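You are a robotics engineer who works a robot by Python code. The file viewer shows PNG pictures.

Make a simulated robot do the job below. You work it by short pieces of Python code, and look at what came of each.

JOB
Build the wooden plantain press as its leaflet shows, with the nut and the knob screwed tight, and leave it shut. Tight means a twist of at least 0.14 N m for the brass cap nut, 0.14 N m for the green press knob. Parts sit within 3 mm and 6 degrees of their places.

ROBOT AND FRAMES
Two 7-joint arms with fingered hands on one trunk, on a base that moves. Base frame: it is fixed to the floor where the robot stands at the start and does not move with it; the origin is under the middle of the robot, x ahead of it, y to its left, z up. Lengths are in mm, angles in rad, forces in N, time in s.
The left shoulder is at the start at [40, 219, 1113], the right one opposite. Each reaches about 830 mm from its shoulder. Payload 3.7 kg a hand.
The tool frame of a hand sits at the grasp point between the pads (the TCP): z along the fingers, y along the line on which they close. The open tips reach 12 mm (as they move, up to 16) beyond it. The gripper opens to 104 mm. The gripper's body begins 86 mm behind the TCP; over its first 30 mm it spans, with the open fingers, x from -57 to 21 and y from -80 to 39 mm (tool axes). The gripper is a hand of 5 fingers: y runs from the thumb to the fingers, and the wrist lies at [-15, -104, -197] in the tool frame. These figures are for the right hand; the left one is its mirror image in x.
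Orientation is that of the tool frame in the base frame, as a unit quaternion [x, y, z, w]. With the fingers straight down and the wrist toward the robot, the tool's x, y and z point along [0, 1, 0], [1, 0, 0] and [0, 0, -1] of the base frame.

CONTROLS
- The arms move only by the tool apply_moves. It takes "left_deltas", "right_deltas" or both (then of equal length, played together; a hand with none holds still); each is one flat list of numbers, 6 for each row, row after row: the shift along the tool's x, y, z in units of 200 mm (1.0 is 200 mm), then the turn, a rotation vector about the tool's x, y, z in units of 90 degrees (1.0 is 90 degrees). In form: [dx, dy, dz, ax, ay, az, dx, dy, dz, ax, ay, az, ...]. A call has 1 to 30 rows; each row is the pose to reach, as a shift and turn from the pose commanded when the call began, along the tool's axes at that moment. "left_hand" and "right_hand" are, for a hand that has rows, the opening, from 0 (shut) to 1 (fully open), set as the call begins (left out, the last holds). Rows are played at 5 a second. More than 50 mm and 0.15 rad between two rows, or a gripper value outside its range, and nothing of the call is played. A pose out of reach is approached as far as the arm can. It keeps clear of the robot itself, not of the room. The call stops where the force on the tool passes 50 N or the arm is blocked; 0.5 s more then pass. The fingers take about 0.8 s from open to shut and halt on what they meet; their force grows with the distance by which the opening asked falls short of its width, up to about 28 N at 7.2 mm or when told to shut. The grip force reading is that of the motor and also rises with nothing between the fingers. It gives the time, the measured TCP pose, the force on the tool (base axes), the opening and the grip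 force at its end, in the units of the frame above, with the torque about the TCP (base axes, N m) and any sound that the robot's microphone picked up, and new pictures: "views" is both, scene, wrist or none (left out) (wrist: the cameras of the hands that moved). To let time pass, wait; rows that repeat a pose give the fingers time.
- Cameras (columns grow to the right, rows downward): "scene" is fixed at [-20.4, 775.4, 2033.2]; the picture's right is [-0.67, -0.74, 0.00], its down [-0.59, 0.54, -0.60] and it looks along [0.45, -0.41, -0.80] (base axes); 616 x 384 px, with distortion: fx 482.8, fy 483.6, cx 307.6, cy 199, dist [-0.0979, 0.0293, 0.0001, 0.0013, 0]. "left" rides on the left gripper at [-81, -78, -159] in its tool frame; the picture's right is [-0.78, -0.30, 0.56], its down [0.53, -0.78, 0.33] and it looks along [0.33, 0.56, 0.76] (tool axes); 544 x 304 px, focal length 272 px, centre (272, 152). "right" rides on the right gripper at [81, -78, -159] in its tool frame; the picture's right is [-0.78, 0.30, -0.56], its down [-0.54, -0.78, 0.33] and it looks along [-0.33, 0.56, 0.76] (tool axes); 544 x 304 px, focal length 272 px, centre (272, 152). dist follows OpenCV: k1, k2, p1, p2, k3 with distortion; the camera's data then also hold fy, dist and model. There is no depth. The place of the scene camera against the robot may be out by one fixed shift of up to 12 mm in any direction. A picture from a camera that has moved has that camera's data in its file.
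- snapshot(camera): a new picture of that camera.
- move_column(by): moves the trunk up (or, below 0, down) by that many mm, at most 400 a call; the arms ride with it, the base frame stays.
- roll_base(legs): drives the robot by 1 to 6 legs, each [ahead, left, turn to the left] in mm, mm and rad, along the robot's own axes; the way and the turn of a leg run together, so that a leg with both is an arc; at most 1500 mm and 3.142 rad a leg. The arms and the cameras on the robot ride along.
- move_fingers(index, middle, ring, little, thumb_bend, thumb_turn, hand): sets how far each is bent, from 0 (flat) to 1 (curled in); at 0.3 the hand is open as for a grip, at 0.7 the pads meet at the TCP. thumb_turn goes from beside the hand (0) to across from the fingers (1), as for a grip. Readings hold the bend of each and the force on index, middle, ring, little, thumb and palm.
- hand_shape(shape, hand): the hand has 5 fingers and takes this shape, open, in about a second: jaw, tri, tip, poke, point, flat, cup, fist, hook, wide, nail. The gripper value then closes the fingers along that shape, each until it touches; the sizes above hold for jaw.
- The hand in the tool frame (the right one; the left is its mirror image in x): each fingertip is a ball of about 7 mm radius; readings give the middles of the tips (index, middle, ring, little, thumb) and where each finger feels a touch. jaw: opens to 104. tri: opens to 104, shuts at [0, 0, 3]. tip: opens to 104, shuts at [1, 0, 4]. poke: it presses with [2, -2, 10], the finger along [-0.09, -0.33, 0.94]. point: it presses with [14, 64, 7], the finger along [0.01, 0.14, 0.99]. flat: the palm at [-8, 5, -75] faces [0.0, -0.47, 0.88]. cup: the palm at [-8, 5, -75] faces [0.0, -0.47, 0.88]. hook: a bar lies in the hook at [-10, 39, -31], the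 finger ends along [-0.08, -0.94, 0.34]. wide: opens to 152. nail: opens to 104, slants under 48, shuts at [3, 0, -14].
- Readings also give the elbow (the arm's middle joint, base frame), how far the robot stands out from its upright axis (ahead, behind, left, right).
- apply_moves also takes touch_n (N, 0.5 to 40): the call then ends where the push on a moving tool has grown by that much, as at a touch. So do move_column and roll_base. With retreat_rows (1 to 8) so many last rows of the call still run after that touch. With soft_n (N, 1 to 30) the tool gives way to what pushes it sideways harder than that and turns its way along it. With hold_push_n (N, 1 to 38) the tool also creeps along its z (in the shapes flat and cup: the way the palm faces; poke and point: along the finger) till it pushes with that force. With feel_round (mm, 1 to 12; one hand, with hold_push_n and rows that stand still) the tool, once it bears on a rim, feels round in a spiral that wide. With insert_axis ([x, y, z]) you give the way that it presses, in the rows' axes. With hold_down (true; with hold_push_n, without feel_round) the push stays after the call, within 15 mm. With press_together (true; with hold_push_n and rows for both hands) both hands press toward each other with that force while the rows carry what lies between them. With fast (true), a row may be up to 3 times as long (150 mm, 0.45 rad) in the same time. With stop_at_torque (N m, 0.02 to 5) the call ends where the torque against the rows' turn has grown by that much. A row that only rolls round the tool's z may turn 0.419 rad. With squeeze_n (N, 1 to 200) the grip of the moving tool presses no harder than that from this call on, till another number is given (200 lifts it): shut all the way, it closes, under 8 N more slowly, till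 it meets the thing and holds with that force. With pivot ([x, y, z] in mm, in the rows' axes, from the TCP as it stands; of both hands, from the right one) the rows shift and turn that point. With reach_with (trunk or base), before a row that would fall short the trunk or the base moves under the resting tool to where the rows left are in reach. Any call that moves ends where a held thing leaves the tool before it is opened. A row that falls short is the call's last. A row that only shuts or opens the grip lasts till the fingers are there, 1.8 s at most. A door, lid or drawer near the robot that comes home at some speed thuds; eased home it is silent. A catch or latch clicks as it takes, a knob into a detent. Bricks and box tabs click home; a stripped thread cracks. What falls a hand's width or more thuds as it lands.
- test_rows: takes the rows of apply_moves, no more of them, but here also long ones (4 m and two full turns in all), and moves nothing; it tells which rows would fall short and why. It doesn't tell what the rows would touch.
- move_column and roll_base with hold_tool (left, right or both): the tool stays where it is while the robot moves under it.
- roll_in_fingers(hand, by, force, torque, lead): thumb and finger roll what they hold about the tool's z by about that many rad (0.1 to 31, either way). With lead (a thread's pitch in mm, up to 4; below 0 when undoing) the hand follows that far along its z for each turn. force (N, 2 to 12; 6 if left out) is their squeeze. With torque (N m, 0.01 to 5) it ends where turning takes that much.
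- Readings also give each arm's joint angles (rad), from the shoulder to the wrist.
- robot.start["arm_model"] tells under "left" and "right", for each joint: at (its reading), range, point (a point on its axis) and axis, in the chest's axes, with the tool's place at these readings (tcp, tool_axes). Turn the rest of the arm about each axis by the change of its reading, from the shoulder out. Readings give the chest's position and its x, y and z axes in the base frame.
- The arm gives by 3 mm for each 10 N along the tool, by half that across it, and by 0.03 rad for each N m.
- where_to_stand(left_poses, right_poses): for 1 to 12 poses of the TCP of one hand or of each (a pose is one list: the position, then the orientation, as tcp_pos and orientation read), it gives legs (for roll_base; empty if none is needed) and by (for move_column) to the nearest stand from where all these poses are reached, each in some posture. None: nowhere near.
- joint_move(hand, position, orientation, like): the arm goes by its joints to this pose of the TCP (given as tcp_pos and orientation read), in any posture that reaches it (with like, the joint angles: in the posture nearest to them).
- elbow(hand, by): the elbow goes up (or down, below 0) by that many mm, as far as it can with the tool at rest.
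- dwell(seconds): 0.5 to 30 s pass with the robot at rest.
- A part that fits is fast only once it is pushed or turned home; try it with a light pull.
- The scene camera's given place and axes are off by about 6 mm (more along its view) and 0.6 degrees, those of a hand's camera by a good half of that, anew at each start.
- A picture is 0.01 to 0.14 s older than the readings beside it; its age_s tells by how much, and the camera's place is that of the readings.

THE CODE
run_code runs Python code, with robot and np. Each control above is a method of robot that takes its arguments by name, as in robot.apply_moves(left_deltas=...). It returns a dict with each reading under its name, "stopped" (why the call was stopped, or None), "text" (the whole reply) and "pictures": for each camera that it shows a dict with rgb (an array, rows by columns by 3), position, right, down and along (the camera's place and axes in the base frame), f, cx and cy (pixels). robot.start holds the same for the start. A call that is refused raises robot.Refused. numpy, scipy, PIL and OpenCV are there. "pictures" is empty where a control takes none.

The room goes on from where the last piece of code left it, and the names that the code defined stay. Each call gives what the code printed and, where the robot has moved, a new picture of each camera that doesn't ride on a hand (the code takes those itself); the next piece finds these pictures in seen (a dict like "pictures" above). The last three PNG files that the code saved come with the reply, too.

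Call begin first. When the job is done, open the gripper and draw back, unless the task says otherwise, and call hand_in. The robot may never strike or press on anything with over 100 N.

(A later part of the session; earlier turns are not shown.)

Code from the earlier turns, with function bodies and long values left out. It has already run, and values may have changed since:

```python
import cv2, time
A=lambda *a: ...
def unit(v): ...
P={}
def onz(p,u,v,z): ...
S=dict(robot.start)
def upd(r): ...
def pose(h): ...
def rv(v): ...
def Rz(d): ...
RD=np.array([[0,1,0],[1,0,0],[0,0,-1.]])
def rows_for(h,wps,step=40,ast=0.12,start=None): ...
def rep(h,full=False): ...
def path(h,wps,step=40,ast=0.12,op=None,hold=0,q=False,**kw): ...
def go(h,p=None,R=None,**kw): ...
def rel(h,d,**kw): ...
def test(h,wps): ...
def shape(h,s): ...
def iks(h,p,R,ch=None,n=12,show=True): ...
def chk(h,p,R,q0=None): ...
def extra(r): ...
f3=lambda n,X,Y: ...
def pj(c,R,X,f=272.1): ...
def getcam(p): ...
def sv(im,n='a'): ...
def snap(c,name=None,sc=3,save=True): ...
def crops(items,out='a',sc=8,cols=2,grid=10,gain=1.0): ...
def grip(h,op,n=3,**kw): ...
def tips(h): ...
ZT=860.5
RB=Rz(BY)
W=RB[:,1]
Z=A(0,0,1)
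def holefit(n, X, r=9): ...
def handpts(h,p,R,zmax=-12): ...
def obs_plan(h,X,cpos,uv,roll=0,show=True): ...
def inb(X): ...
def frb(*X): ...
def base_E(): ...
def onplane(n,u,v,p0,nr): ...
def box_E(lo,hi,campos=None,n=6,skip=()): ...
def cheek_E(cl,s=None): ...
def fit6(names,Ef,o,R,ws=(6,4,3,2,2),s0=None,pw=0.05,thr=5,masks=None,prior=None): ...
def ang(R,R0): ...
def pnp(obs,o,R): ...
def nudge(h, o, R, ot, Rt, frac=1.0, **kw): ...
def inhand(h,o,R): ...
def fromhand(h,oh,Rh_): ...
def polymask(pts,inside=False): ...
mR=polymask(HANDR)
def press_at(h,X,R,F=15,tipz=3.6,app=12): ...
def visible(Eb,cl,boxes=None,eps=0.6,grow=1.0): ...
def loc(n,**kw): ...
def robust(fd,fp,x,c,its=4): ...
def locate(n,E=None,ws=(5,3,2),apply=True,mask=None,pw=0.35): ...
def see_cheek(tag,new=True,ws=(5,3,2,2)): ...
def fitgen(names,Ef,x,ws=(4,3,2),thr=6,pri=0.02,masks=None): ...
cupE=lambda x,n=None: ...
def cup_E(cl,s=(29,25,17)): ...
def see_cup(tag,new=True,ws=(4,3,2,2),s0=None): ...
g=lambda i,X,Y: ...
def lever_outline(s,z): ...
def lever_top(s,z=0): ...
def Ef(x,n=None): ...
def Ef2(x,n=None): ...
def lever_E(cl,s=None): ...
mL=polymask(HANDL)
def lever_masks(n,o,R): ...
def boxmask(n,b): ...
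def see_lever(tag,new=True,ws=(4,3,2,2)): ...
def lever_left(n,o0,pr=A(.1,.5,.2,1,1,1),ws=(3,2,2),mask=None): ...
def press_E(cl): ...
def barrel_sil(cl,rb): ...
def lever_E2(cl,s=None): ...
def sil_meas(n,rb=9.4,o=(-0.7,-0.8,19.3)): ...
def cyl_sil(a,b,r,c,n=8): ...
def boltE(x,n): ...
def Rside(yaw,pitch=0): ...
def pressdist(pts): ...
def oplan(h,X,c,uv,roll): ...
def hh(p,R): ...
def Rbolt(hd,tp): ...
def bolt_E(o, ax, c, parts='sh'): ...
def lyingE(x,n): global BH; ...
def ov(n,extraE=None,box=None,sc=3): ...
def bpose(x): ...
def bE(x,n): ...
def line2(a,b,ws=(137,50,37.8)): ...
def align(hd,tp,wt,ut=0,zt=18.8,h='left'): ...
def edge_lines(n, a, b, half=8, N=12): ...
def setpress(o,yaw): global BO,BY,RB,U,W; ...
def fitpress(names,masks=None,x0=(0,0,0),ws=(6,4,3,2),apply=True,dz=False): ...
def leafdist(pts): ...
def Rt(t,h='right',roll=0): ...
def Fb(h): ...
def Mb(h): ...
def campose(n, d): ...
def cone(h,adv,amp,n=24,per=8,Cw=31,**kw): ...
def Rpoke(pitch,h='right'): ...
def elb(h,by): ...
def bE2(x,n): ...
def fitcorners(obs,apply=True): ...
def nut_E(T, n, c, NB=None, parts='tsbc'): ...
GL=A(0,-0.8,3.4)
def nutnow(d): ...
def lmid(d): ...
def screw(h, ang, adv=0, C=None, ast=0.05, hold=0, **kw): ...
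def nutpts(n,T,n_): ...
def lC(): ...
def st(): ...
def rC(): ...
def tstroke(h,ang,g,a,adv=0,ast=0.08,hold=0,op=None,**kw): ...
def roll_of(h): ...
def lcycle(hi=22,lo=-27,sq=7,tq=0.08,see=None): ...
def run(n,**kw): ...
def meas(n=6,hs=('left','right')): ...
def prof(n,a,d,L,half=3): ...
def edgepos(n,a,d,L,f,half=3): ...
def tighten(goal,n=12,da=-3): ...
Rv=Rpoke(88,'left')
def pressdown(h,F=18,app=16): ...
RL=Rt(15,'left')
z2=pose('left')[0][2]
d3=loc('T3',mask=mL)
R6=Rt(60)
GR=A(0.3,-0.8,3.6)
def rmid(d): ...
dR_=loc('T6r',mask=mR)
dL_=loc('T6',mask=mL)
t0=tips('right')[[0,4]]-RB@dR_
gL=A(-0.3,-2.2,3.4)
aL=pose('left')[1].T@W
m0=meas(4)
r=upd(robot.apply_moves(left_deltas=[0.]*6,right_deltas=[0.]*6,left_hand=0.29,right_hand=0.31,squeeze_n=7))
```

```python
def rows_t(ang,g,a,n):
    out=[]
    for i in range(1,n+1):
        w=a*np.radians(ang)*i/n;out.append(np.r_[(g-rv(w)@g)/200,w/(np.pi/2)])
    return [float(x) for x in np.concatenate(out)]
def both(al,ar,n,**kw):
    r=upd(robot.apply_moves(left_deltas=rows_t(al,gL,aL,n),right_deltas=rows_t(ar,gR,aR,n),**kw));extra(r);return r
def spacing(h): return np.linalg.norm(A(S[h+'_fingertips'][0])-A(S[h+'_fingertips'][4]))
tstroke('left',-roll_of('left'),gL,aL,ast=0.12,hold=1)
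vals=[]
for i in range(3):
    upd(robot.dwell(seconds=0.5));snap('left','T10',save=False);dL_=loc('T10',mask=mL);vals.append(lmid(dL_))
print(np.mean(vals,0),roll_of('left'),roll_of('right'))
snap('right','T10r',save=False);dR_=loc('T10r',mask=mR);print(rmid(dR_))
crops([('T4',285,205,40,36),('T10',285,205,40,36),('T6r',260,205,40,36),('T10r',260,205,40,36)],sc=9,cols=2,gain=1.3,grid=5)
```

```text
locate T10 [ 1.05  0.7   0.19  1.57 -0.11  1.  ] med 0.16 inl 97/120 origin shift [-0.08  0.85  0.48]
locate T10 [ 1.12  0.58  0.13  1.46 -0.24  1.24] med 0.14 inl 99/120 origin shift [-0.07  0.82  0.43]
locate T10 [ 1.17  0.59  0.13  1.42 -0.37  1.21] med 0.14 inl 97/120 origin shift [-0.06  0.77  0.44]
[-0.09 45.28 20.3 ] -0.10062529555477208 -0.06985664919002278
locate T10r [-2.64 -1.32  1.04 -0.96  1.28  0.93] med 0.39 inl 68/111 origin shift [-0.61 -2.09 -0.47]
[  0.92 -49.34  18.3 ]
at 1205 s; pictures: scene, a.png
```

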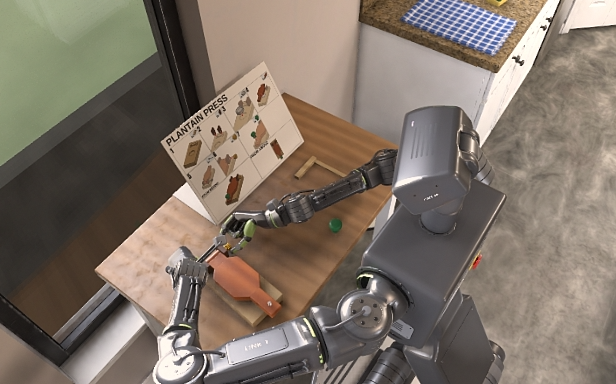

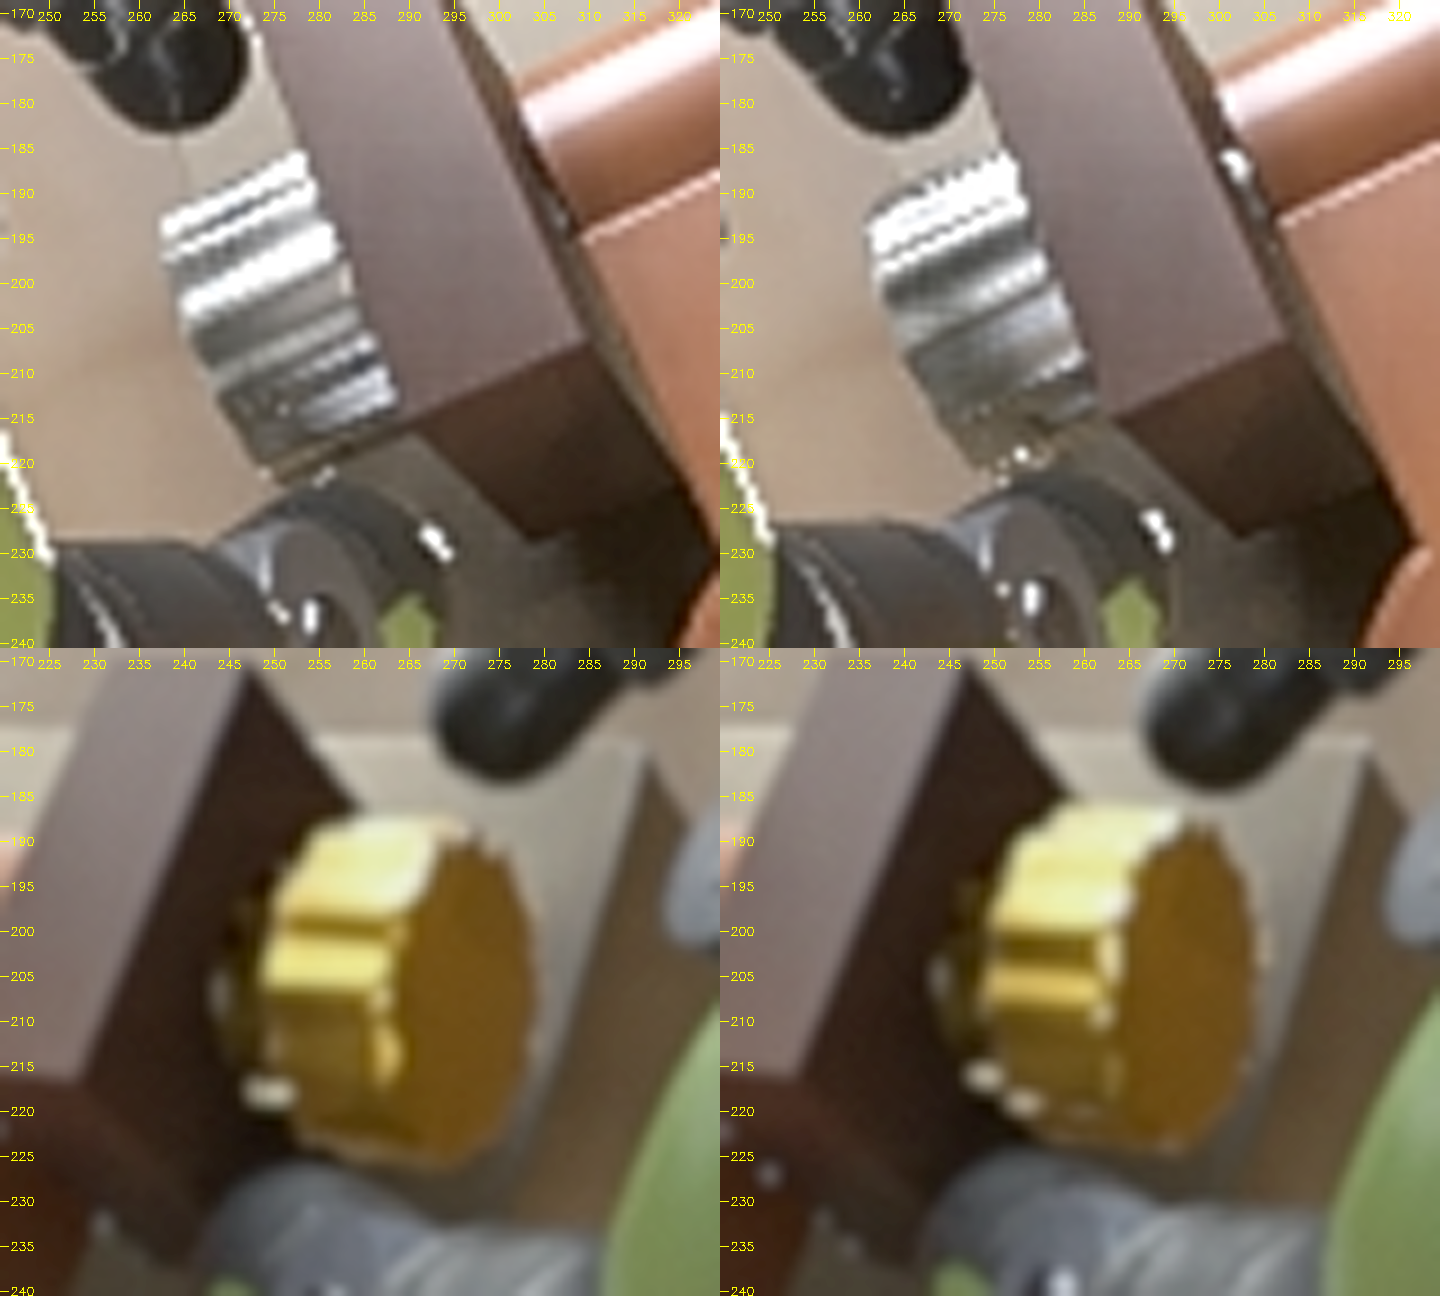

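```python
rel('left',RB@A(-0.4,0.3,-0.9),q=True)
gL=A(-0.3,-1.8,3.4);aL=pose('left')[1].T@W;gR=A(0.7,-0.8,3.5);aR=pose('right')[1].T@W
both(22,-4,5)
r=upd(robot.apply_moves(left_deltas=[0.]*30,right_deltas=[0.]*30,left_hand=0.,right_hand=0.,squeeze_n=7));extra(r);st()
snap('left','T11',save=False);snap('right','T11r',save=False)
r=upd(robot.apply_moves(left_deltas=[0.]*6,right_deltas=[0.]*6,left_hand=0.,right_hand=0.,squeeze_n=24));extra(r);st()
names=['T11'];TQ=[]
def safe(): return min(Fb('left')[2],Fb('right')[2])>-3.5 and spacing('left')>27.5 and spacing('right')>29.5
for i,(al,ar,n) in enumerate([(-20,5,4),(-10,4,3),(-8,4,2),(-8,4,2)]):
    if not safe(): print('unsafe',spacing('left'),spacing('right'));break
    r=both(al,ar,n);tq=(Mb('left')[1]-Mb('right')[1])/2;TQ.append(tq);print('stage',i,'t',S['time'],'torque %.3f'%tq);st()
    nm='T%d'%(12+i);snap('left',nm,save=False);snap('right',nm+'r',save=False);names.append(nm)
    if r['stopped'] or tq>0.215: break
if safe():
    for k in range(2):
        upd(robot.dwell(seconds=0.5));print('hold torque',Mb('left')[1],Mb('right')[1])
r=upd(robot.apply_moves(left_deltas=[0.]*6,right_deltas=[0.]*6,left_hand=0.29,right_hand=0.31,squeeze_n=7));extra(r);st()
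crops([(n,276,203,24,24) for n in names]+[(n+'r',262,205,24,24) for n in names],sc=7,cols=len(names),gain=1.2,grid=10)
```

```text
L F [-1.4 -0.3  0.7] M [0.02 0.04 0.02] [-0.1, 16.7, 4.0] [0.2, -15.7, 3.6] 5.5 
  R F [-1.2  0.2 -0.6] M [ 0.02 -0.02 -0.02] [-0.4, 16.4, 4.0] [-0.3, -16.9, 2.6] 6.2
  L F [-1.8  0.2 -0.4] M [0.02 0.07 0.05] [-2.2, 15.5, 2.9] [0.4, -15.1, 3.1] 20.2 
  R F [-1.3  0.4  0.2] M [-0.01 -0.04 -0.06] [0.7, 15.4, 4.4] [-0.6, -16.6, 3.6] 21.9
stage 0 t 1211.6 torque 0.126
  L F [-3.  -0.8  1.4] M [-0.03  0.12 -0.06] [0.4, 17.1, 3.7] [0.1, -13.8, 2.3] 20.4 
  R F [1.1 0.6 0.4] M [-0.01 -0.13 -0.06] [-0.4, 14.2, 2.6] [-1.8, -17.2, 3.2] 24.4
stage 1 t 1212.6 torque 0.221
  L F [-3.   0.1 -0.3] M [0.01 0.23 0.01] [-1.4, 18.7, 3.9] [-1.3, -12.4, 2.2] 21.7 
  R F [0.8 1.1 1.1] M [ 0.   -0.21 -0.07] [0.5, 16.1, 4.1] [-1.8, -17.2, 3.2] 24.9
hold torque 0.228 -0.191
hold torque 0.248 -0.274
  L F [ 0.5  0.3 -1.1] M [-0.04  0.03 -0.01] [0.2, 22.9, 4.3] [-0.2, -23.1, 2.3] 0.1 
  R F [-0.7 -0.1 -0.9] M [0.   0.02 0.  ] [0.4, 23.5, 4.2] [0.5, -23.7, 3.7] 0.0
at 1215 s; pictures: scene, a.png
```

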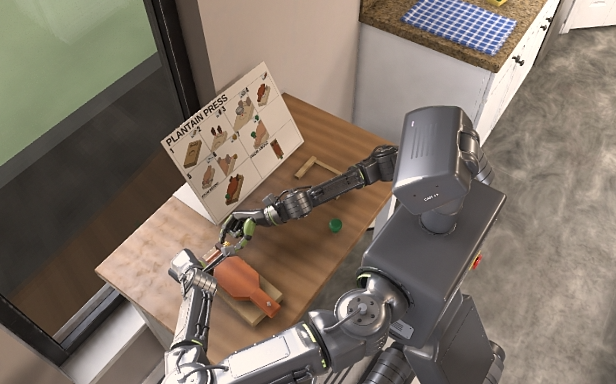

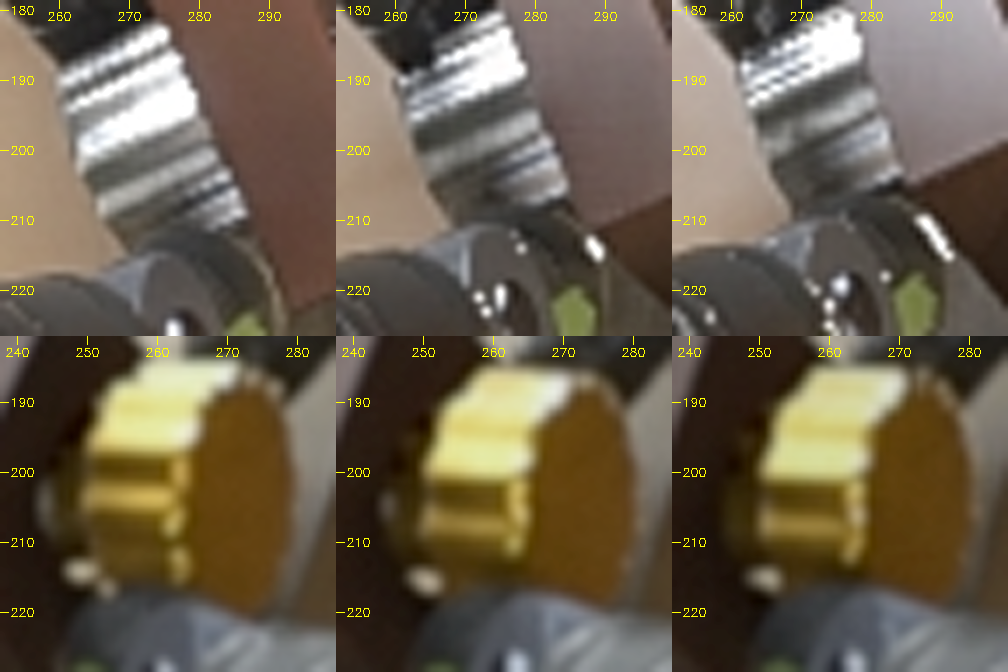

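```python
grip('left',0.34,2);grip('right',0.35,2)
rel('left',W*12+Z*6,step=4,q=True);rel('left',W*25+Z*40,step=12,q=True)
rel('right',-W*22+Z*10,step=6,q=True)
go('right',frb(-50,-120,90),Rt(55),step=15,hold=1)
go('left',frb(-60,130,90),Rpoke(50,'left'),step=15,hold=1)
snap('left','U1',save=False);snap('right','U1r',save=False)
campose('U1',(-1.2,-0.5,-1.5));campose('U1r',(-1,-0.5,-1.3))
fitpress(['U1','U1r'],{'U1r':mR,'U1':mL},ws=(4,3,2))
dR_=loc('U1r',mask=mR);dL_=loc('U1',mask=mL)
sv(ov('U1'),'a');sv(ov('U1r'),'b')
KN=A(499,226,890)
for yaw in (0,30,60,90,120):
    print(yaw);chk('right',KN,Rz(yaw)@RD);chk('right',frb(-211,0,55),Rz(yaw)@RD)
```

```text
right t=1222 p=[600.8 428.9 979.3] F=[-0.6  0.2 -0.1] M=[-0.02  0.02 -0.01] op=36.8 ff=0.1 [0.0, 0.0, 0.1, 0.0, 0.0, 0.0] stop=None
left t=1226 p=[568.6 678.8 979.9] F=[-0.5  0.2  0.6] M=[ 0.   -0.01  0.01] op=34.5 ff=0.1 [0.0, 0.0, 0.0, 0.0, 0.1, 0.1] stop=None
fitgen [1.68 0.5  2.92] med 0.55 inl 145/279
press [641.64 554.84 889.34] 6.26800818089827
locate U1r [-1.49 -1.83  0.84 -0.47 -0.19 -1.67] med 0.36 inl 92/136 origin shift [-0.73 -1.62 -0.52]
locate U1 [ 0.96 -0.93 -0.74  0.56 -1.96 -3.64] med 0.20 inl 106/133 origin shift [-1.84 -0.21 -2.21]
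0
  chk [499. 226. 890.] e 0.015 q [ 0.82  0.64 -1.52  2.46  0.23 -1.96  1.76] m 0.05 elb [ 490.  -60. 1041.] wr [ 397.  215. 1085.]
  chk [432. 532. 944.] e 0.157 q [ 0.99 -0.35 -1.49  1.61  0.43 -1.96  1.91] m 0.05 elb [ 474.  244. 1064.] wr [ 352.  502. 1133.]
30
  chk [499. 226. 890.] e 0.054 q [ 0.74  0.86 -1.38  2.46  0.3  -1.44  1.2 ] m 0.05 elb [ 458. -123. 1061.] wr [ 430.  169. 1080.]
  chk [432. 532. 944.] e 0.000 q [ 1.25 -0.27 -1.64  1.78  0.63 -1.73  1.65] m 0.14 elb [ 519.  228. 1126.] wr [ 349.  467. 1142.]
60
  chk [499. 226. 890.] e 0.000 q [ 0.74  1.04 -1.29  2.45  0.62 -1.03  0.6 ] m 0.07 elb [ 437. -164. 1094.] wr [ 460.  128. 1087.]
  chk [432. 532. 944.] e 0.000 q [ 1.23 -0.1  -1.59  1.86  0.66 -1.4   1.13] m 0.30 elb [ 539.  181. 1115.] wr [ 393.  434. 1142.]
90
  chk [499. 226. 890.] e 0.000 q [ 1.    1.06 -1.46  2.28  1.21 -0.81 -0.18] m 0.23 elb [ 459. -164. 1131.] wr [ 514.  122. 1087.]
  chk [432. 532. 944.] e 0.000 q [ 1.23 -0.01 -1.54  1.8   0.97 -1.09  0.48] m 0.39 elb [ 549.  153. 1117.] wr [ 447.  427. 1142.]
120
  chk [499. 226. 890.] e 0.000 q [ 1.49  0.92 -1.97  2.1  -1.3   0.74  2.17] m 0.42 elb [ 514. -124. 1198.] wr [ 564.  143. 1087.]
  chk [432. 532. 944.] e 0.000 q [ 2.02 -0.3  -2.29  1.6  -0.07  0.3   1.92] m 0.10 elb [ 507.  232. 1339.] wr [ 497.  449. 1142.]
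at 1226 s; pictures: scene, a.png, b.png
```

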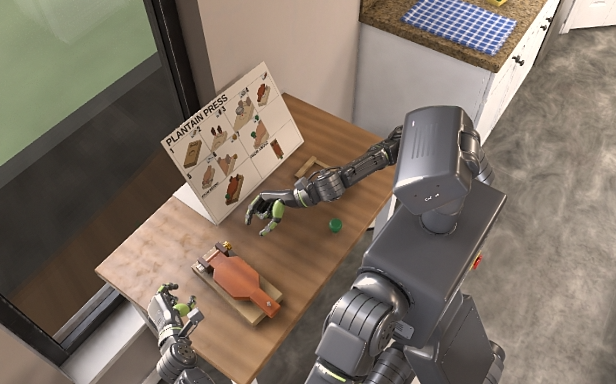

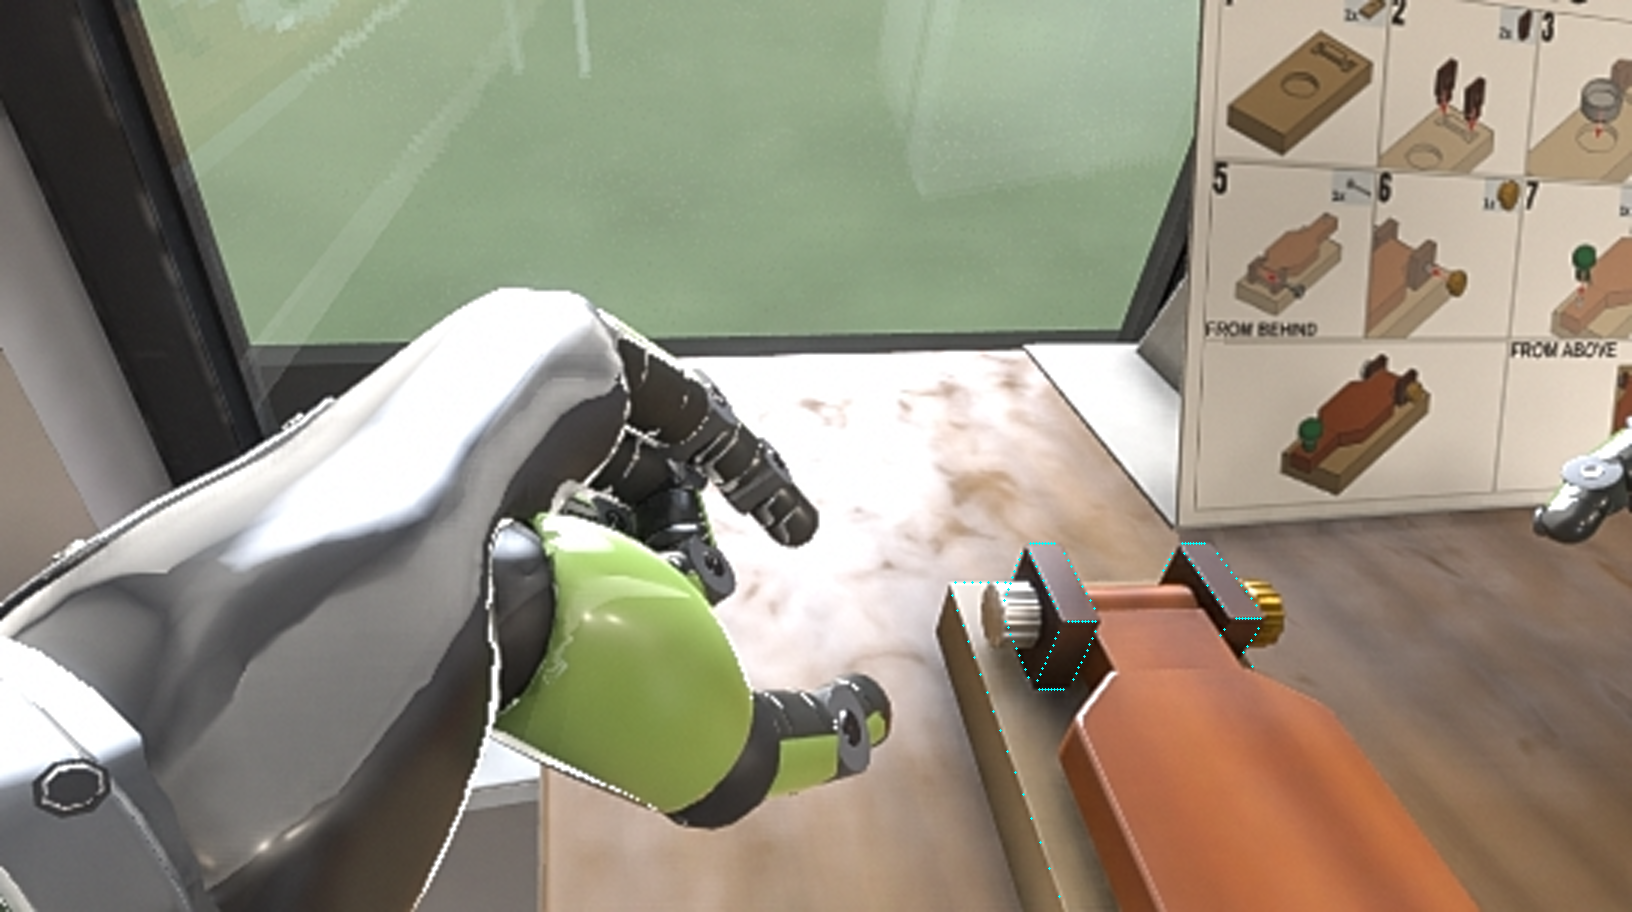

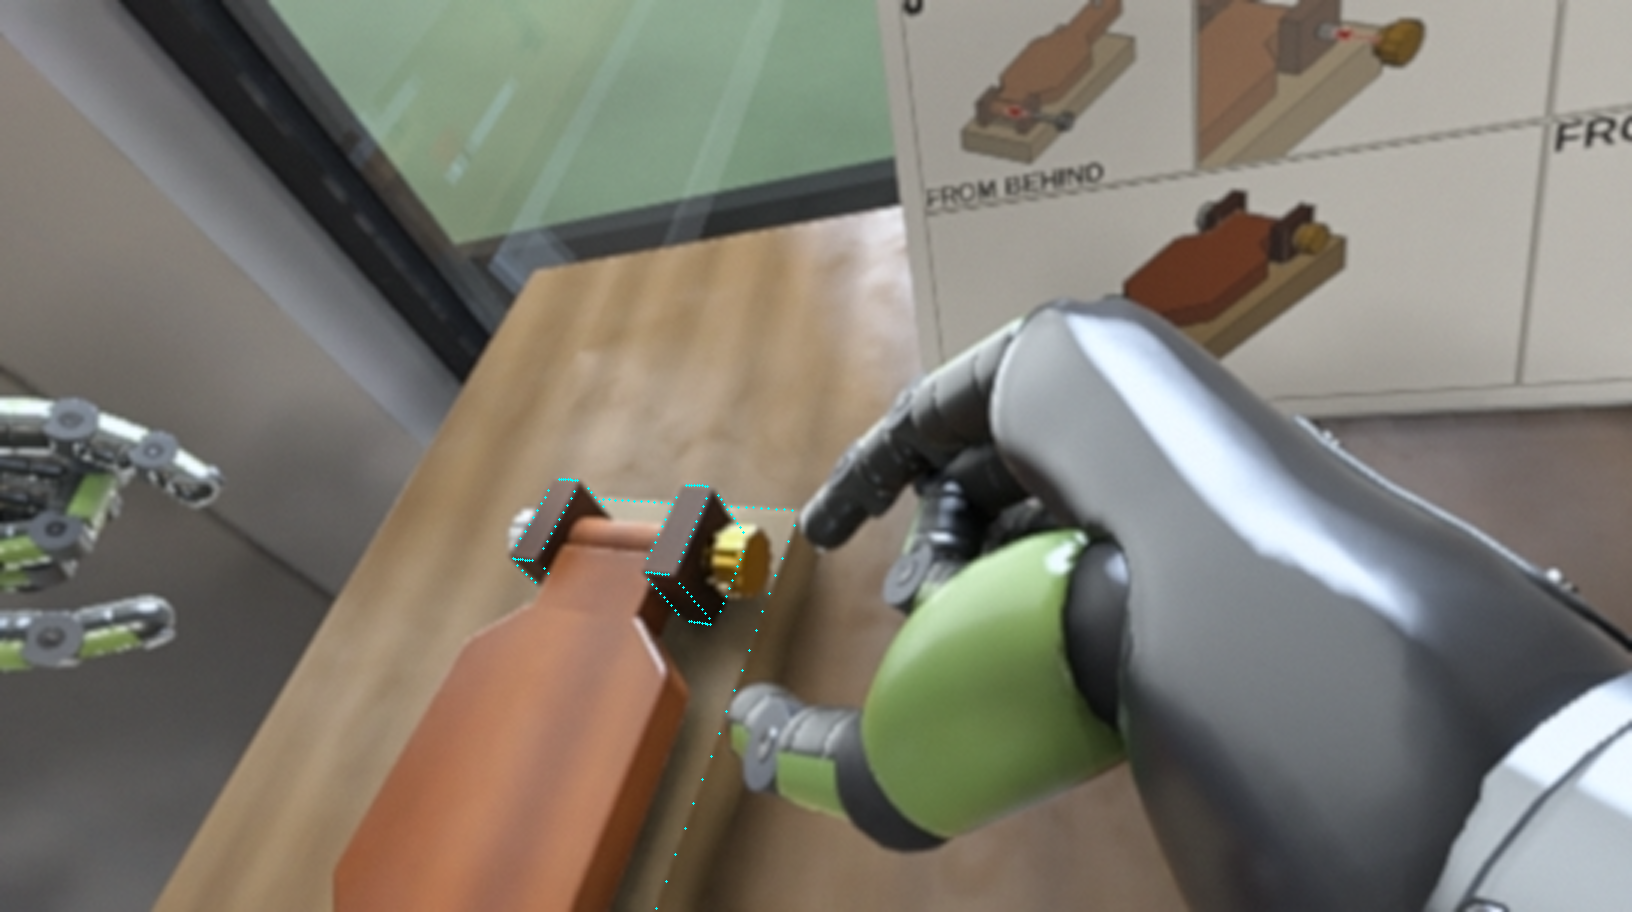

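```python
snap('scene','S40',save=False)
print('counter corner',onz('S40',493,72,900),'counter left',onz('S40',360,20,900),'table far right corners',onz('S40',283,92,ZT),onz('S40',395,142,ZT),'wall foot',onz('S40',355,125,0))
print('knob',onz('S40',335,224,893),'rack',onz('S40',312,158,880),onz('S40',296,175,870))
for yaw in (75,90,105): iks('right',KN,Rz(yaw)@RD)
print(S['chest position'])
```

```text
counter corner [ 584.7  -716.42  900.  ] counter left [1154.07 -587.46  900.  ] table far right corners [1058.4   -83.88  860.5 ] [ 613.42 -197.57  860.5 ] wall foot [1332.59 -839.02    0.  ]
knob [497.31 198.8  893.  ] rack [734.76  69.22 880.  ] [722.61 148.48 870.  ]
  q [ 1.05  1.08 -1.58  2.37 -2.27  0.8  -2.82] m 0.14 elb [ 459. -166. 1139.] wr [ 486.  121. 1087.]
  q [ 0.7   1.05 -1.18  2.37  0.91 -0.95  0.17] m 0.14 elb [ 432. -167. 1093.] wr [ 486.  121. 1087.]
  q [ 0.07  0.59 -0.38  2.37 -2.28  1.47  2.87] m 0.14 elb [333. -92. 956.] wr [ 486.  121. 1087.]
  q [ 0.29  0.81 -0.61  2.28 -2.01  1.29  2.74] m 0.23 elb [ 387. -131. 1008.] wr [ 514.  122. 1087.]
  q [ 0.8   1.04 -1.24  2.28  1.2  -0.91 -0.23] m 0.23 elb [ 445. -163. 1104.] wr [ 514.  122. 1087.]
  q [ 1.78  0.9  -2.38  2.28 -2.06  0.36 -2.95] m 0.05 elb [ 514. -122. 1251.] wr [ 514.  122. 1087.]
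  q [ 1.11  1.02 -1.55  2.19 -1.65  0.84  2.57] m 0.32 elb [ 476. -152. 1141.] wr [ 540.  129. 1087.]
  q [ 0.56  0.9  -0.88  2.19 -1.77  1.2   2.51] m 0.32 elb [ 430. -140. 1051.] wr [ 540.  129. 1087.]
  q [ 0.57  0.91 -0.9   2.19  1.38 -1.18 -0.63] m 0.32 elb [ 432. -142. 1055.] wr [ 540.  129. 1087.]
[177.2, 275.9, 1221.2]
at 1226 s; pictures: none, as the robot has not moved
```

```python
Rk=Rz(90)@RD
wps=[(A(560,340,1010),Rk),(A(515,235,985),Rk)]
test('right',wps)
path('right',wps,step=20,ast=0.1,hold=2);rep('right',True)
snap('right','V1')
```

```text
every row is in reach
right fingertips at the last pose, as now bent (base frame): [[515.0, 261.0, 981.0], [524.0, 232.0, 1032.0], [540.0, 229.0, 1040.0], [551.0, 227.0, 1046.0], [515.0, 210.0, 982.0]]
right t=1232 p=[515.5 235.5 986.2] F=[-0.2  0.   0.5] M=[-0.02  0.01  0.02] op=36.8 ff=0.0 [0.0, 0.0, 0.0, 0.1, 0.1, 0.0] stop=None
right t=1232 p=[515.5 235.5 986.2] F=[-0.2  0.   0.5] M=[-0.02  0.01  0.02] op=36.8 ff=0.0 [0.0, 0.0, 0.0, 0.1, 0.1, 0.0] stop=None
  R cols [[-1.0, -0.002, 0.002], [-0.002, 1.0, 0.004], [-0.002, 0.004, -1.0]] 
  q [1.745, 1.044, -1.93, 2.328, 1.571, -0.712, -0.129] elb [488.4, -152.5, 1245.5] 
  tips [[-0.4, 25.3, 3.7], [-8.8, -3.5, -46.9], [-24.7, -7.0, -54.6], [-36.4, -8.9, -61.1], [-0.3, -26.0, 3.6]]
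at 1231 s; pictures: scene, V1.png
```

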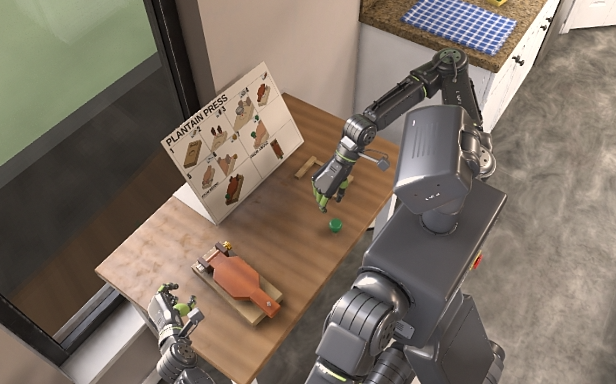

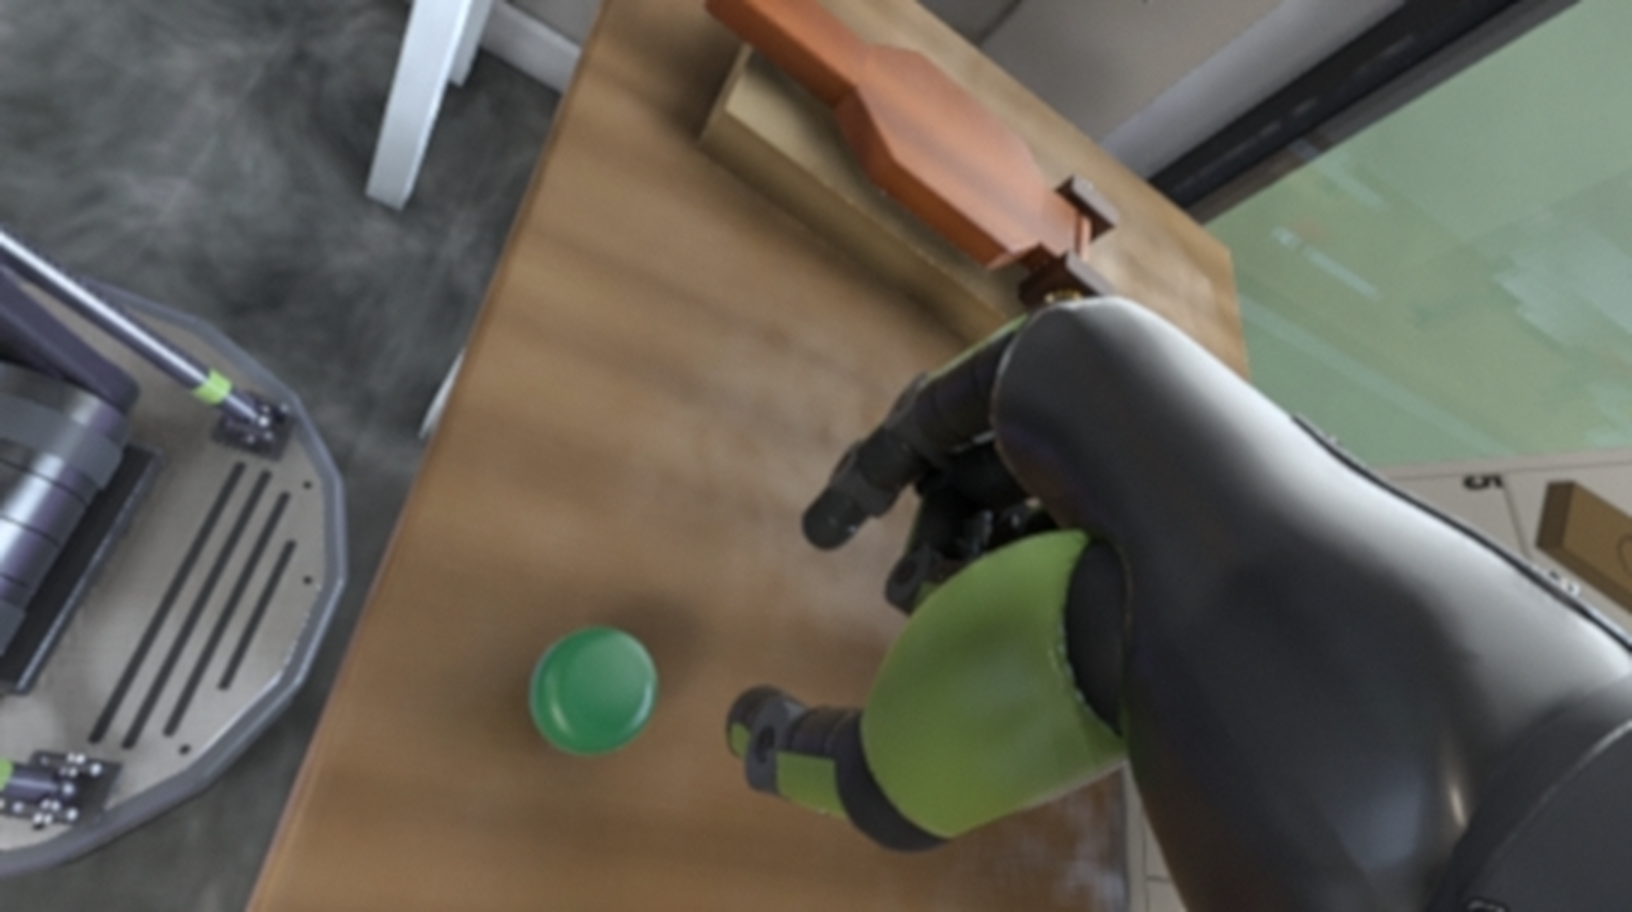

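```python
Kt=onz('V1',*f3('V1',594,690)[1:],893);print(Kt,inb(Kt))
kb=tuple(inb(Kt))
for c in [(-200,0,150),(-230,20,130),(-180,60,150)]:
    for uv,roll in [((420,110),0),((420,110),-30),((420,170),-30),((380,60),0)]:
        print(c,uv,roll);oplan('left',kb,c,uv,roll)
```

```text
[504.04 221.69 893.  ] [-173.16 -316.14    3.66]
(-200, 0, 150) (420, 110) 0
  chk [556. 430. 919.] e 0.000 q [ 0.27  0.63 -0.42  1.81  1.7  -1.01 -0.63] m 0.70 elb [217. 692. 976.] wr [ 500.  623. 1018.]
     tcp [ -99. -114.   30.] wrist [-134.   83.  129.] leaf 140 press 6
(-200, 0, 150) (420, 110) -30
  chk [512. 438. 885.] e 0.000 q [ 0.16  0.75 -0.47  1.87  1.65 -0.92 -0.14] m 0.64 elb [181. 713. 990.] wr [462. 628. 991.]
     tcp [-141. -102.   -4.] wrist [-170.   92.  102.] leaf 146 press 0
(-200, 0, 150) (420, 170) -30
  chk [532. 422. 907.] e 0.000 q [ 0.08  0.62 -0.35  1.86  1.7  -0.89 -0.21] m 0.66 elb [171. 679. 962.] wr [458. 621. 978.]
     tcp [-124. -120.   17.] wrist [-175.   86.   89.] leaf 143 press 3
(-200, 0, 150) (380, 60) 0
  chk [532. 441. 894.] e 0.000 q [ 0.37  0.73 -0.58  1.81  1.67 -1.06 -0.56] m 0.70 elb [ 230.  717. 1001.] wr [ 506.  620. 1025.]
     tcp [-121. -101.    4.] wrist [-127.   79.  136.] leaf 142 press 0
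(-230, 20, 130) (420, 110) 0
  chk [534. 448. 909.] e 0.000 q [ 0.07  0.61 -0.26  1.86  1.74 -0.99 -0.71] m 0.66 elb [171. 678. 962.] wr [460. 642. 992.]
     tcp [-118.  -94.   20.] wrist [-170.  106.  103.] leaf 151 press 0
(-230, 20, 130) (420, 110) -30
  chk [491. 449. 874.] e 0.000 q [-0.05  0.71 -0.3   1.89  1.7  -0.9  -0.25] m 0.62 elb [135. 695. 977.] wr [423. 642. 964.]
     tcp [-161.  -88.  -16.] wrist [-207.  110.   75.] leaf 160 press 0
(-230, 20, 130) (420, 170) -30
  chk [511. 437. 897.] e 0.000 q [-0.11  0.55 -0.18  1.88  1.75 -0.9  -0.32] m 0.64 elb [127. 653. 950.] wr [420. 634. 952.]
     tcp [-142. -103.    7.] wrist [-211.  102.   62.] leaf 155 press 0
(-230, 20, 130) (380, 60) 0
  chk [511. 455. 882.] e 0.000 q [ 0.16  0.73 -0.42  1.86  1.71 -1.02 -0.64] m 0.66 elb [182. 711. 988.] wr [467. 640. 999.]
     tcp [-141.  -85.   -7.] wrist [-164.  103.  110.] leaf 153 press 0
(-180, 60, 150) (420, 110) 0
  chk [563. 478. 927.] e 0.000 q [ 0.3   0.6  -0.29  1.64  1.85 -1.22 -0.79] m 0.79 elb [228. 689. 976.] wr [ 519.  679. 1013.]
     tcp [-87. -68.  37.] wrist [-108.  137.  124.] leaf 133 press 0
(-180, 60, 150) (420, 110) -30
  chk [520. 486. 892.] e 0.000 q [ 0.18  0.7  -0.32  1.69  1.82 -1.15 -0.34] m 0.82 elb [189. 705. 984.] wr [482. 685. 986.]
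     tcp [-128.  -55.    2.] wrist [-144.  147.   96.] leaf 145 press 0
(-180, 60, 150) (420, 170) -30
  chk [538. 471. 915.] e 0.000 q [ 0.12  0.57 -0.19  1.69  1.84 -1.14 -0.35] m 0.83 elb [185. 672. 958.] wr [478. 678. 973.]
     tcp [-112.  -72.   25.] wrist [-149.  140.   84.] leaf 138 press 0
(-180, 60, 150) (380, 60) 0
  chk [541. 488. 900.] e 0.000 q [ 0.39  0.71 -0.46  1.64  1.83 -1.25 -0.76] m 0.76 elb [ 235.  716. 1002.] wr [ 525.  676. 1021.]
     tcp [-108.  -55.   11.] wrist [-102.  133.  131.] leaf 136 press 0
at 1231 s; pictures: none, as the robot has not moved
```

```python
cand=[]
Kc=A(504,222,882)
for n,p in P.items():
    if 'hand' not in p: continue
    c,R=getcam(n);d=Kc-c
    if d@R[:,2]<50: continue
    u,v=pj(c,R,Kc[None])[0]
    if 25<u<520 and 25<v<280:
        patch=p['rgb'][int(v)-12:int(v)+12,int(u)-12:int(u)+12].astype(float)
        g=((patch[...,1]>patch[...,0]*1.35)&(patch[...,2]>patch[...,0]*0.95)).mean()
        if g>0.15: cand.append((np.degrees(np.arcsin(-d[2]/np.linalg.norm(d))),np.linalg.norm(d),n,u,v,p['hand']))
cand.sort()
for c in cand: print(np.round(c[0]),np.round(c[1]),c[2:])
sel=cand[:6]
crops([(c[2],c[3],c[4],28,28) for c in sel],sc=9,cols=3,gain=1.5)
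```

```text
70.0 278.0 ('V1', np.float64(193.72022415067897), np.float64(230.74268505243123), 'right')
at 1231 s; pictures: a.png
```

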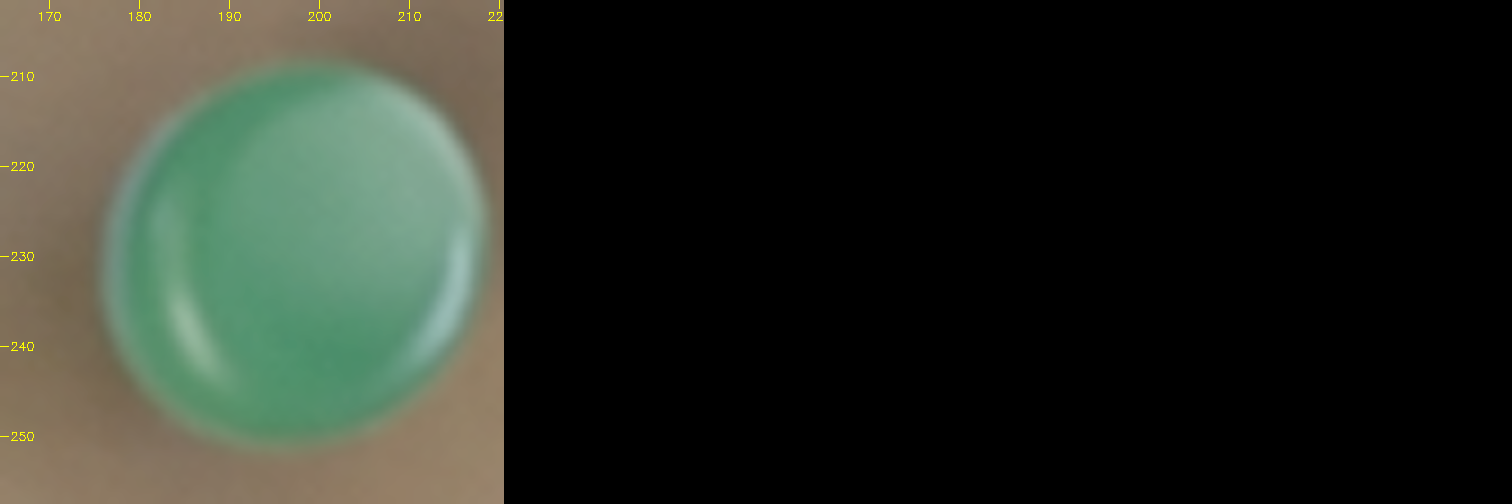

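```python
pO,RO=oplan('left',kb,(-190,-10,195),(440,140),0)
wps=[(frb(-70,60,120),pose('left')[1]),(pO+Z*25,RO),(pO,RO)]
for p_,R_ in rows_for('left',wps,60,0.3):
    hp=handpts('left',p_,R_);print(inb(p_).round(),'press %.0f'%pressdist(hp),end='; ')
r=test('left',wps)
if 'every row' in r['text']:
    path('left',wps,step=20,ast=0.1,hold=2);rep('left',True)
    snap('left','V2')
    a=pj(*getcam('V2'),Kc[None])[0];crops([('V2',a[0],a[1],30,30)],sc=14,cols=1,gain=1.3,grid=5)
```

```text
chk [571. 427. 964.] e 0.000 q [ 0.39  0.68 -0.48  1.88  1.66 -0.97 -0.47] m 0.63 elb [240. 709. 997.] wr [ 510.  616. 1067.]
     tcp [ -84. -119.   74.] wrist [-124.   74.  178.] leaf 152 press 26
[-65.  95. 106.] press 95; [-70.  60. 120.] press 79; [-73.  15. 115.] press 58; [-77. -30. 110.] press 52; [-80. -74. 104.] press 50; [ -84. -119.   99.] press 50; [ -84. -119.   74.] press 26; every row is in reach
left fingertips at the last pose, as now bent (base frame): [[588.0, 413.0, 972.0], [575.0, 465.0, 996.0], [585.0, 480.0, 995.0], [592.0, 492.0, 995.0], [555.0, 444.0, 949.0]]
left t=1236 p=[571.5 429.9 964.5] F=[0.2 0.9 0.2] M=[-0.02  0.02  0.  ] op=34.5 ff=0.1 [0.0, 0.0, 0.0, 0.0, 0.0, 0.0] stop=None
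left t=1236 p=[571.5 429.9 964.5] F=[0.2 0.9 0.2] M=[-0.02  0.02  0.  ] op=34.5 ff=0.1 [0.0, 0.0, 0.0, 0.0, 0.0, 0.0] stop=None
  R cols [[0.761, 0.529, -0.376], [0.649, -0.601, 0.467], [0.021, -0.6, -0.8]] 
  q [0.422, 0.724, -0.532, 1.88, 1.714, -0.93, -0.49] elb [239.9, 718.9, 1005.7] 
  tips [[0.5, 25.7, 4.0], [9.4, -4.6, -47.2], [24.2, -6.9, -55.7], [35.8, -8.9, -61.8], [0.6, -26.0, 3.2]]
at 1236 s; pictures: scene, V2.png, a.png
```

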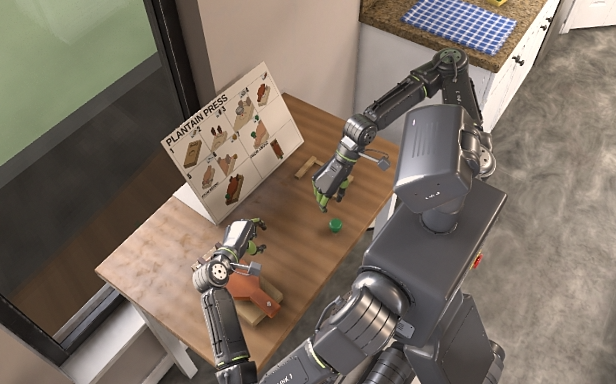

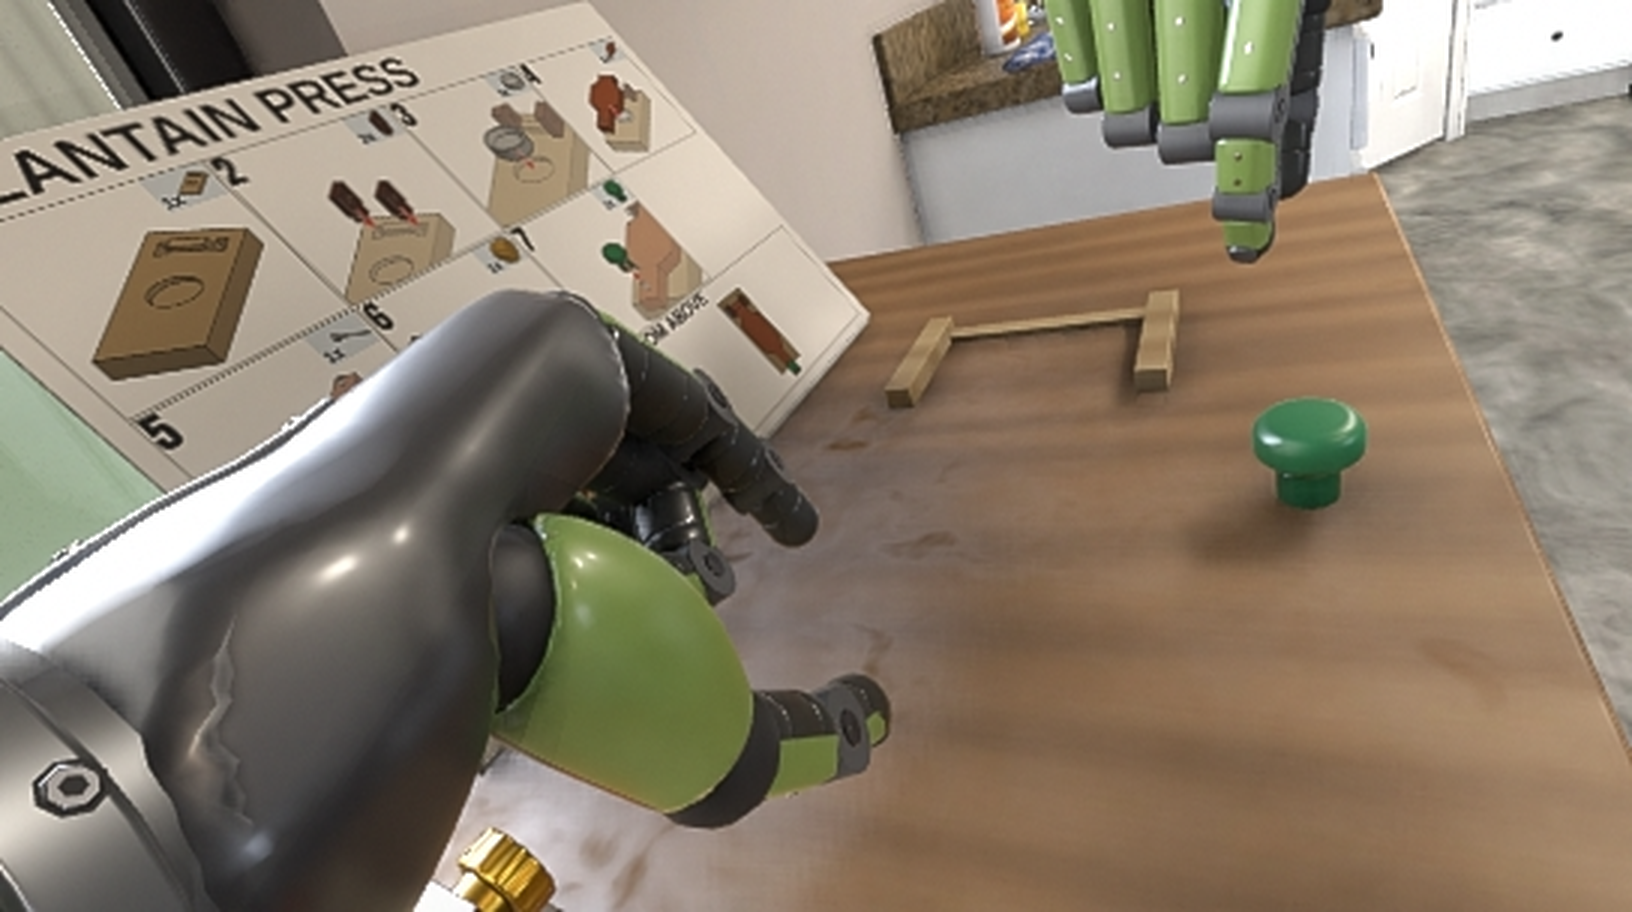

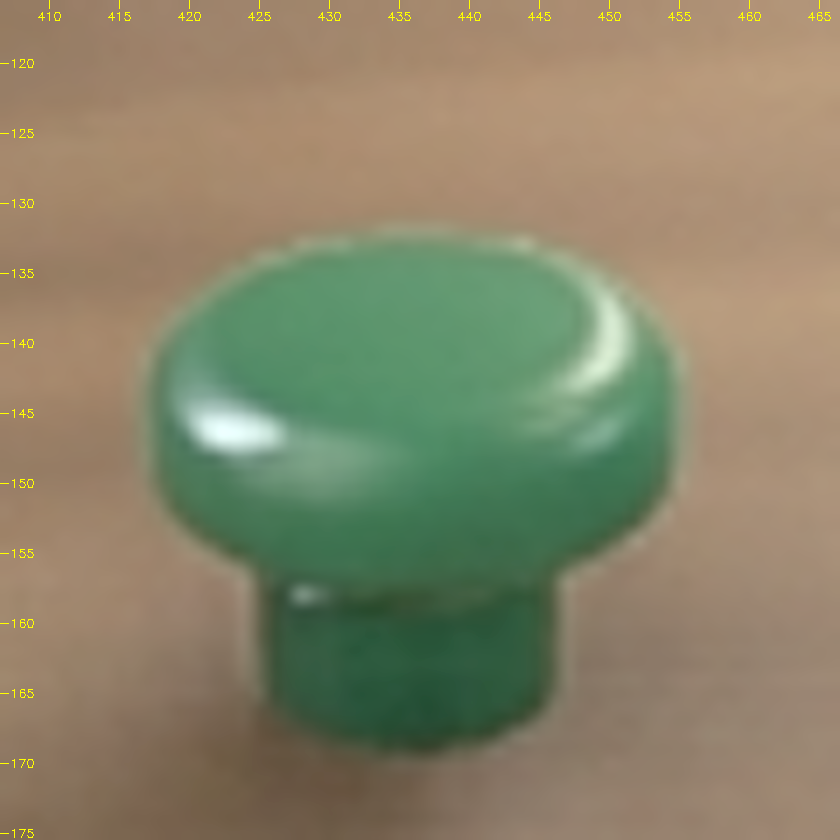

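```python
from scipy.optimize import least_squares
from scipy.spatial import ConvexHull
def kprof(R,zm,h,c):
    a=np.radians([0,30,60,90]);return [(R-c+c*np.cos(t),zm+s*(h-c+c*np.sin(t))) for s in (1,-1) for t in a]
def ring(o,ax,r,n=48):
    e1=unit(np.cross(ax,A(1,0.1,0)));e2=np.cross(ax,e1);t=np.linspace(0,2*np.pi,n,endpoint=False)[:,None];return o+r*(np.cos(t)*e1+np.sin(t)*e2)
def hull_sd(uv,q):
    eq=ConvexHull(uv).equations;return (q@eq[:,:2].T+eq[:,2]).max(1)
def green_pts(n,uv,hw=34,thr=None):
    u0,v0=int(uv[0])-hw,int(uv[1])-hw;u0=max(u0,0);v0=max(v0,0);im=cv2.resize(P[n]['rgb'][v0:v0+2*hw,u0:u0+2*hw],None,fx=4,fy=4,interpolation=cv2.INTER_CUBIC).astype(float)
    g=(im[...,1]-im[...,0])/(im.sum(2)+30);thr=0.03 if thr is None else thr
    cs,_=cv2.findContours((g>thr).astype(np.uint8),cv2.RETR_EXTERNAL,cv2.CHAIN_APPROX_NONE);c=max(cs,key=len)[:,0][::5]
    return (c+.5)/4-.5+A(u0,v0)
def knob_sd(n,o,ax,KD,q):
    R,zm,h,c,rs=KD;cam=getcam(n)
    cap=pj(*cam,np.vstack([ring(o+ax*z,ax,r) for r,z in kprof(R,zm,h,c)]));st_=pj(*cam,np.vstack([ring(o,ax,rs),ring(o+ax*zm,ax,rs)]))
    return np.minimum(hull_sd(cap,q),hull_sd(st_,q))
Q={'V1':green_pts('V1',(197,230)),'V2':green_pts('V2',(436,150))}
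f=lambda x:np.concatenate([knob_sd('V1',A(x[0],x[1],ZT),Z,x[2:7],Q['V1']),knob_sd('V2',A(x[0]+x[7],x[1]+x[8],ZT),Z,x[2:7],Q['V2']),[0.1*x[7],0.1*x[8]]])
r=least_squares(f,[504,222,19,29,7,4,11,0,0],loss='soft_l1',f_scale=0.4);print(r.x,np.median(np.abs(r.fun)));xk=r.x
KD=xk[2:7];KO=A(xk[0],xk[1],ZT)
def knob_pts(o,ax=Z): return np.vstack([ring(o+ax*KD[1],ax,KD[0],24),ring(o,ax,KD[4],12),ring(o+ax*(KD[1]+KD[2]),ax,KD[0]-KD[3],12)])
crops([('V1',197,230,28,28,knob_pts(KO)),('V2',436,150,28,28,knob_pts(KO+A(xk[7],xk[8],0)))],sc=12,cols=2,gain=1.3,grid=10)
```

```text
[505.54 223.28  18.87  27.08   5.74   1.49  10.42  -0.48   2.73] 0.14965144727554502
at 1236 s; pictures: a.png
```

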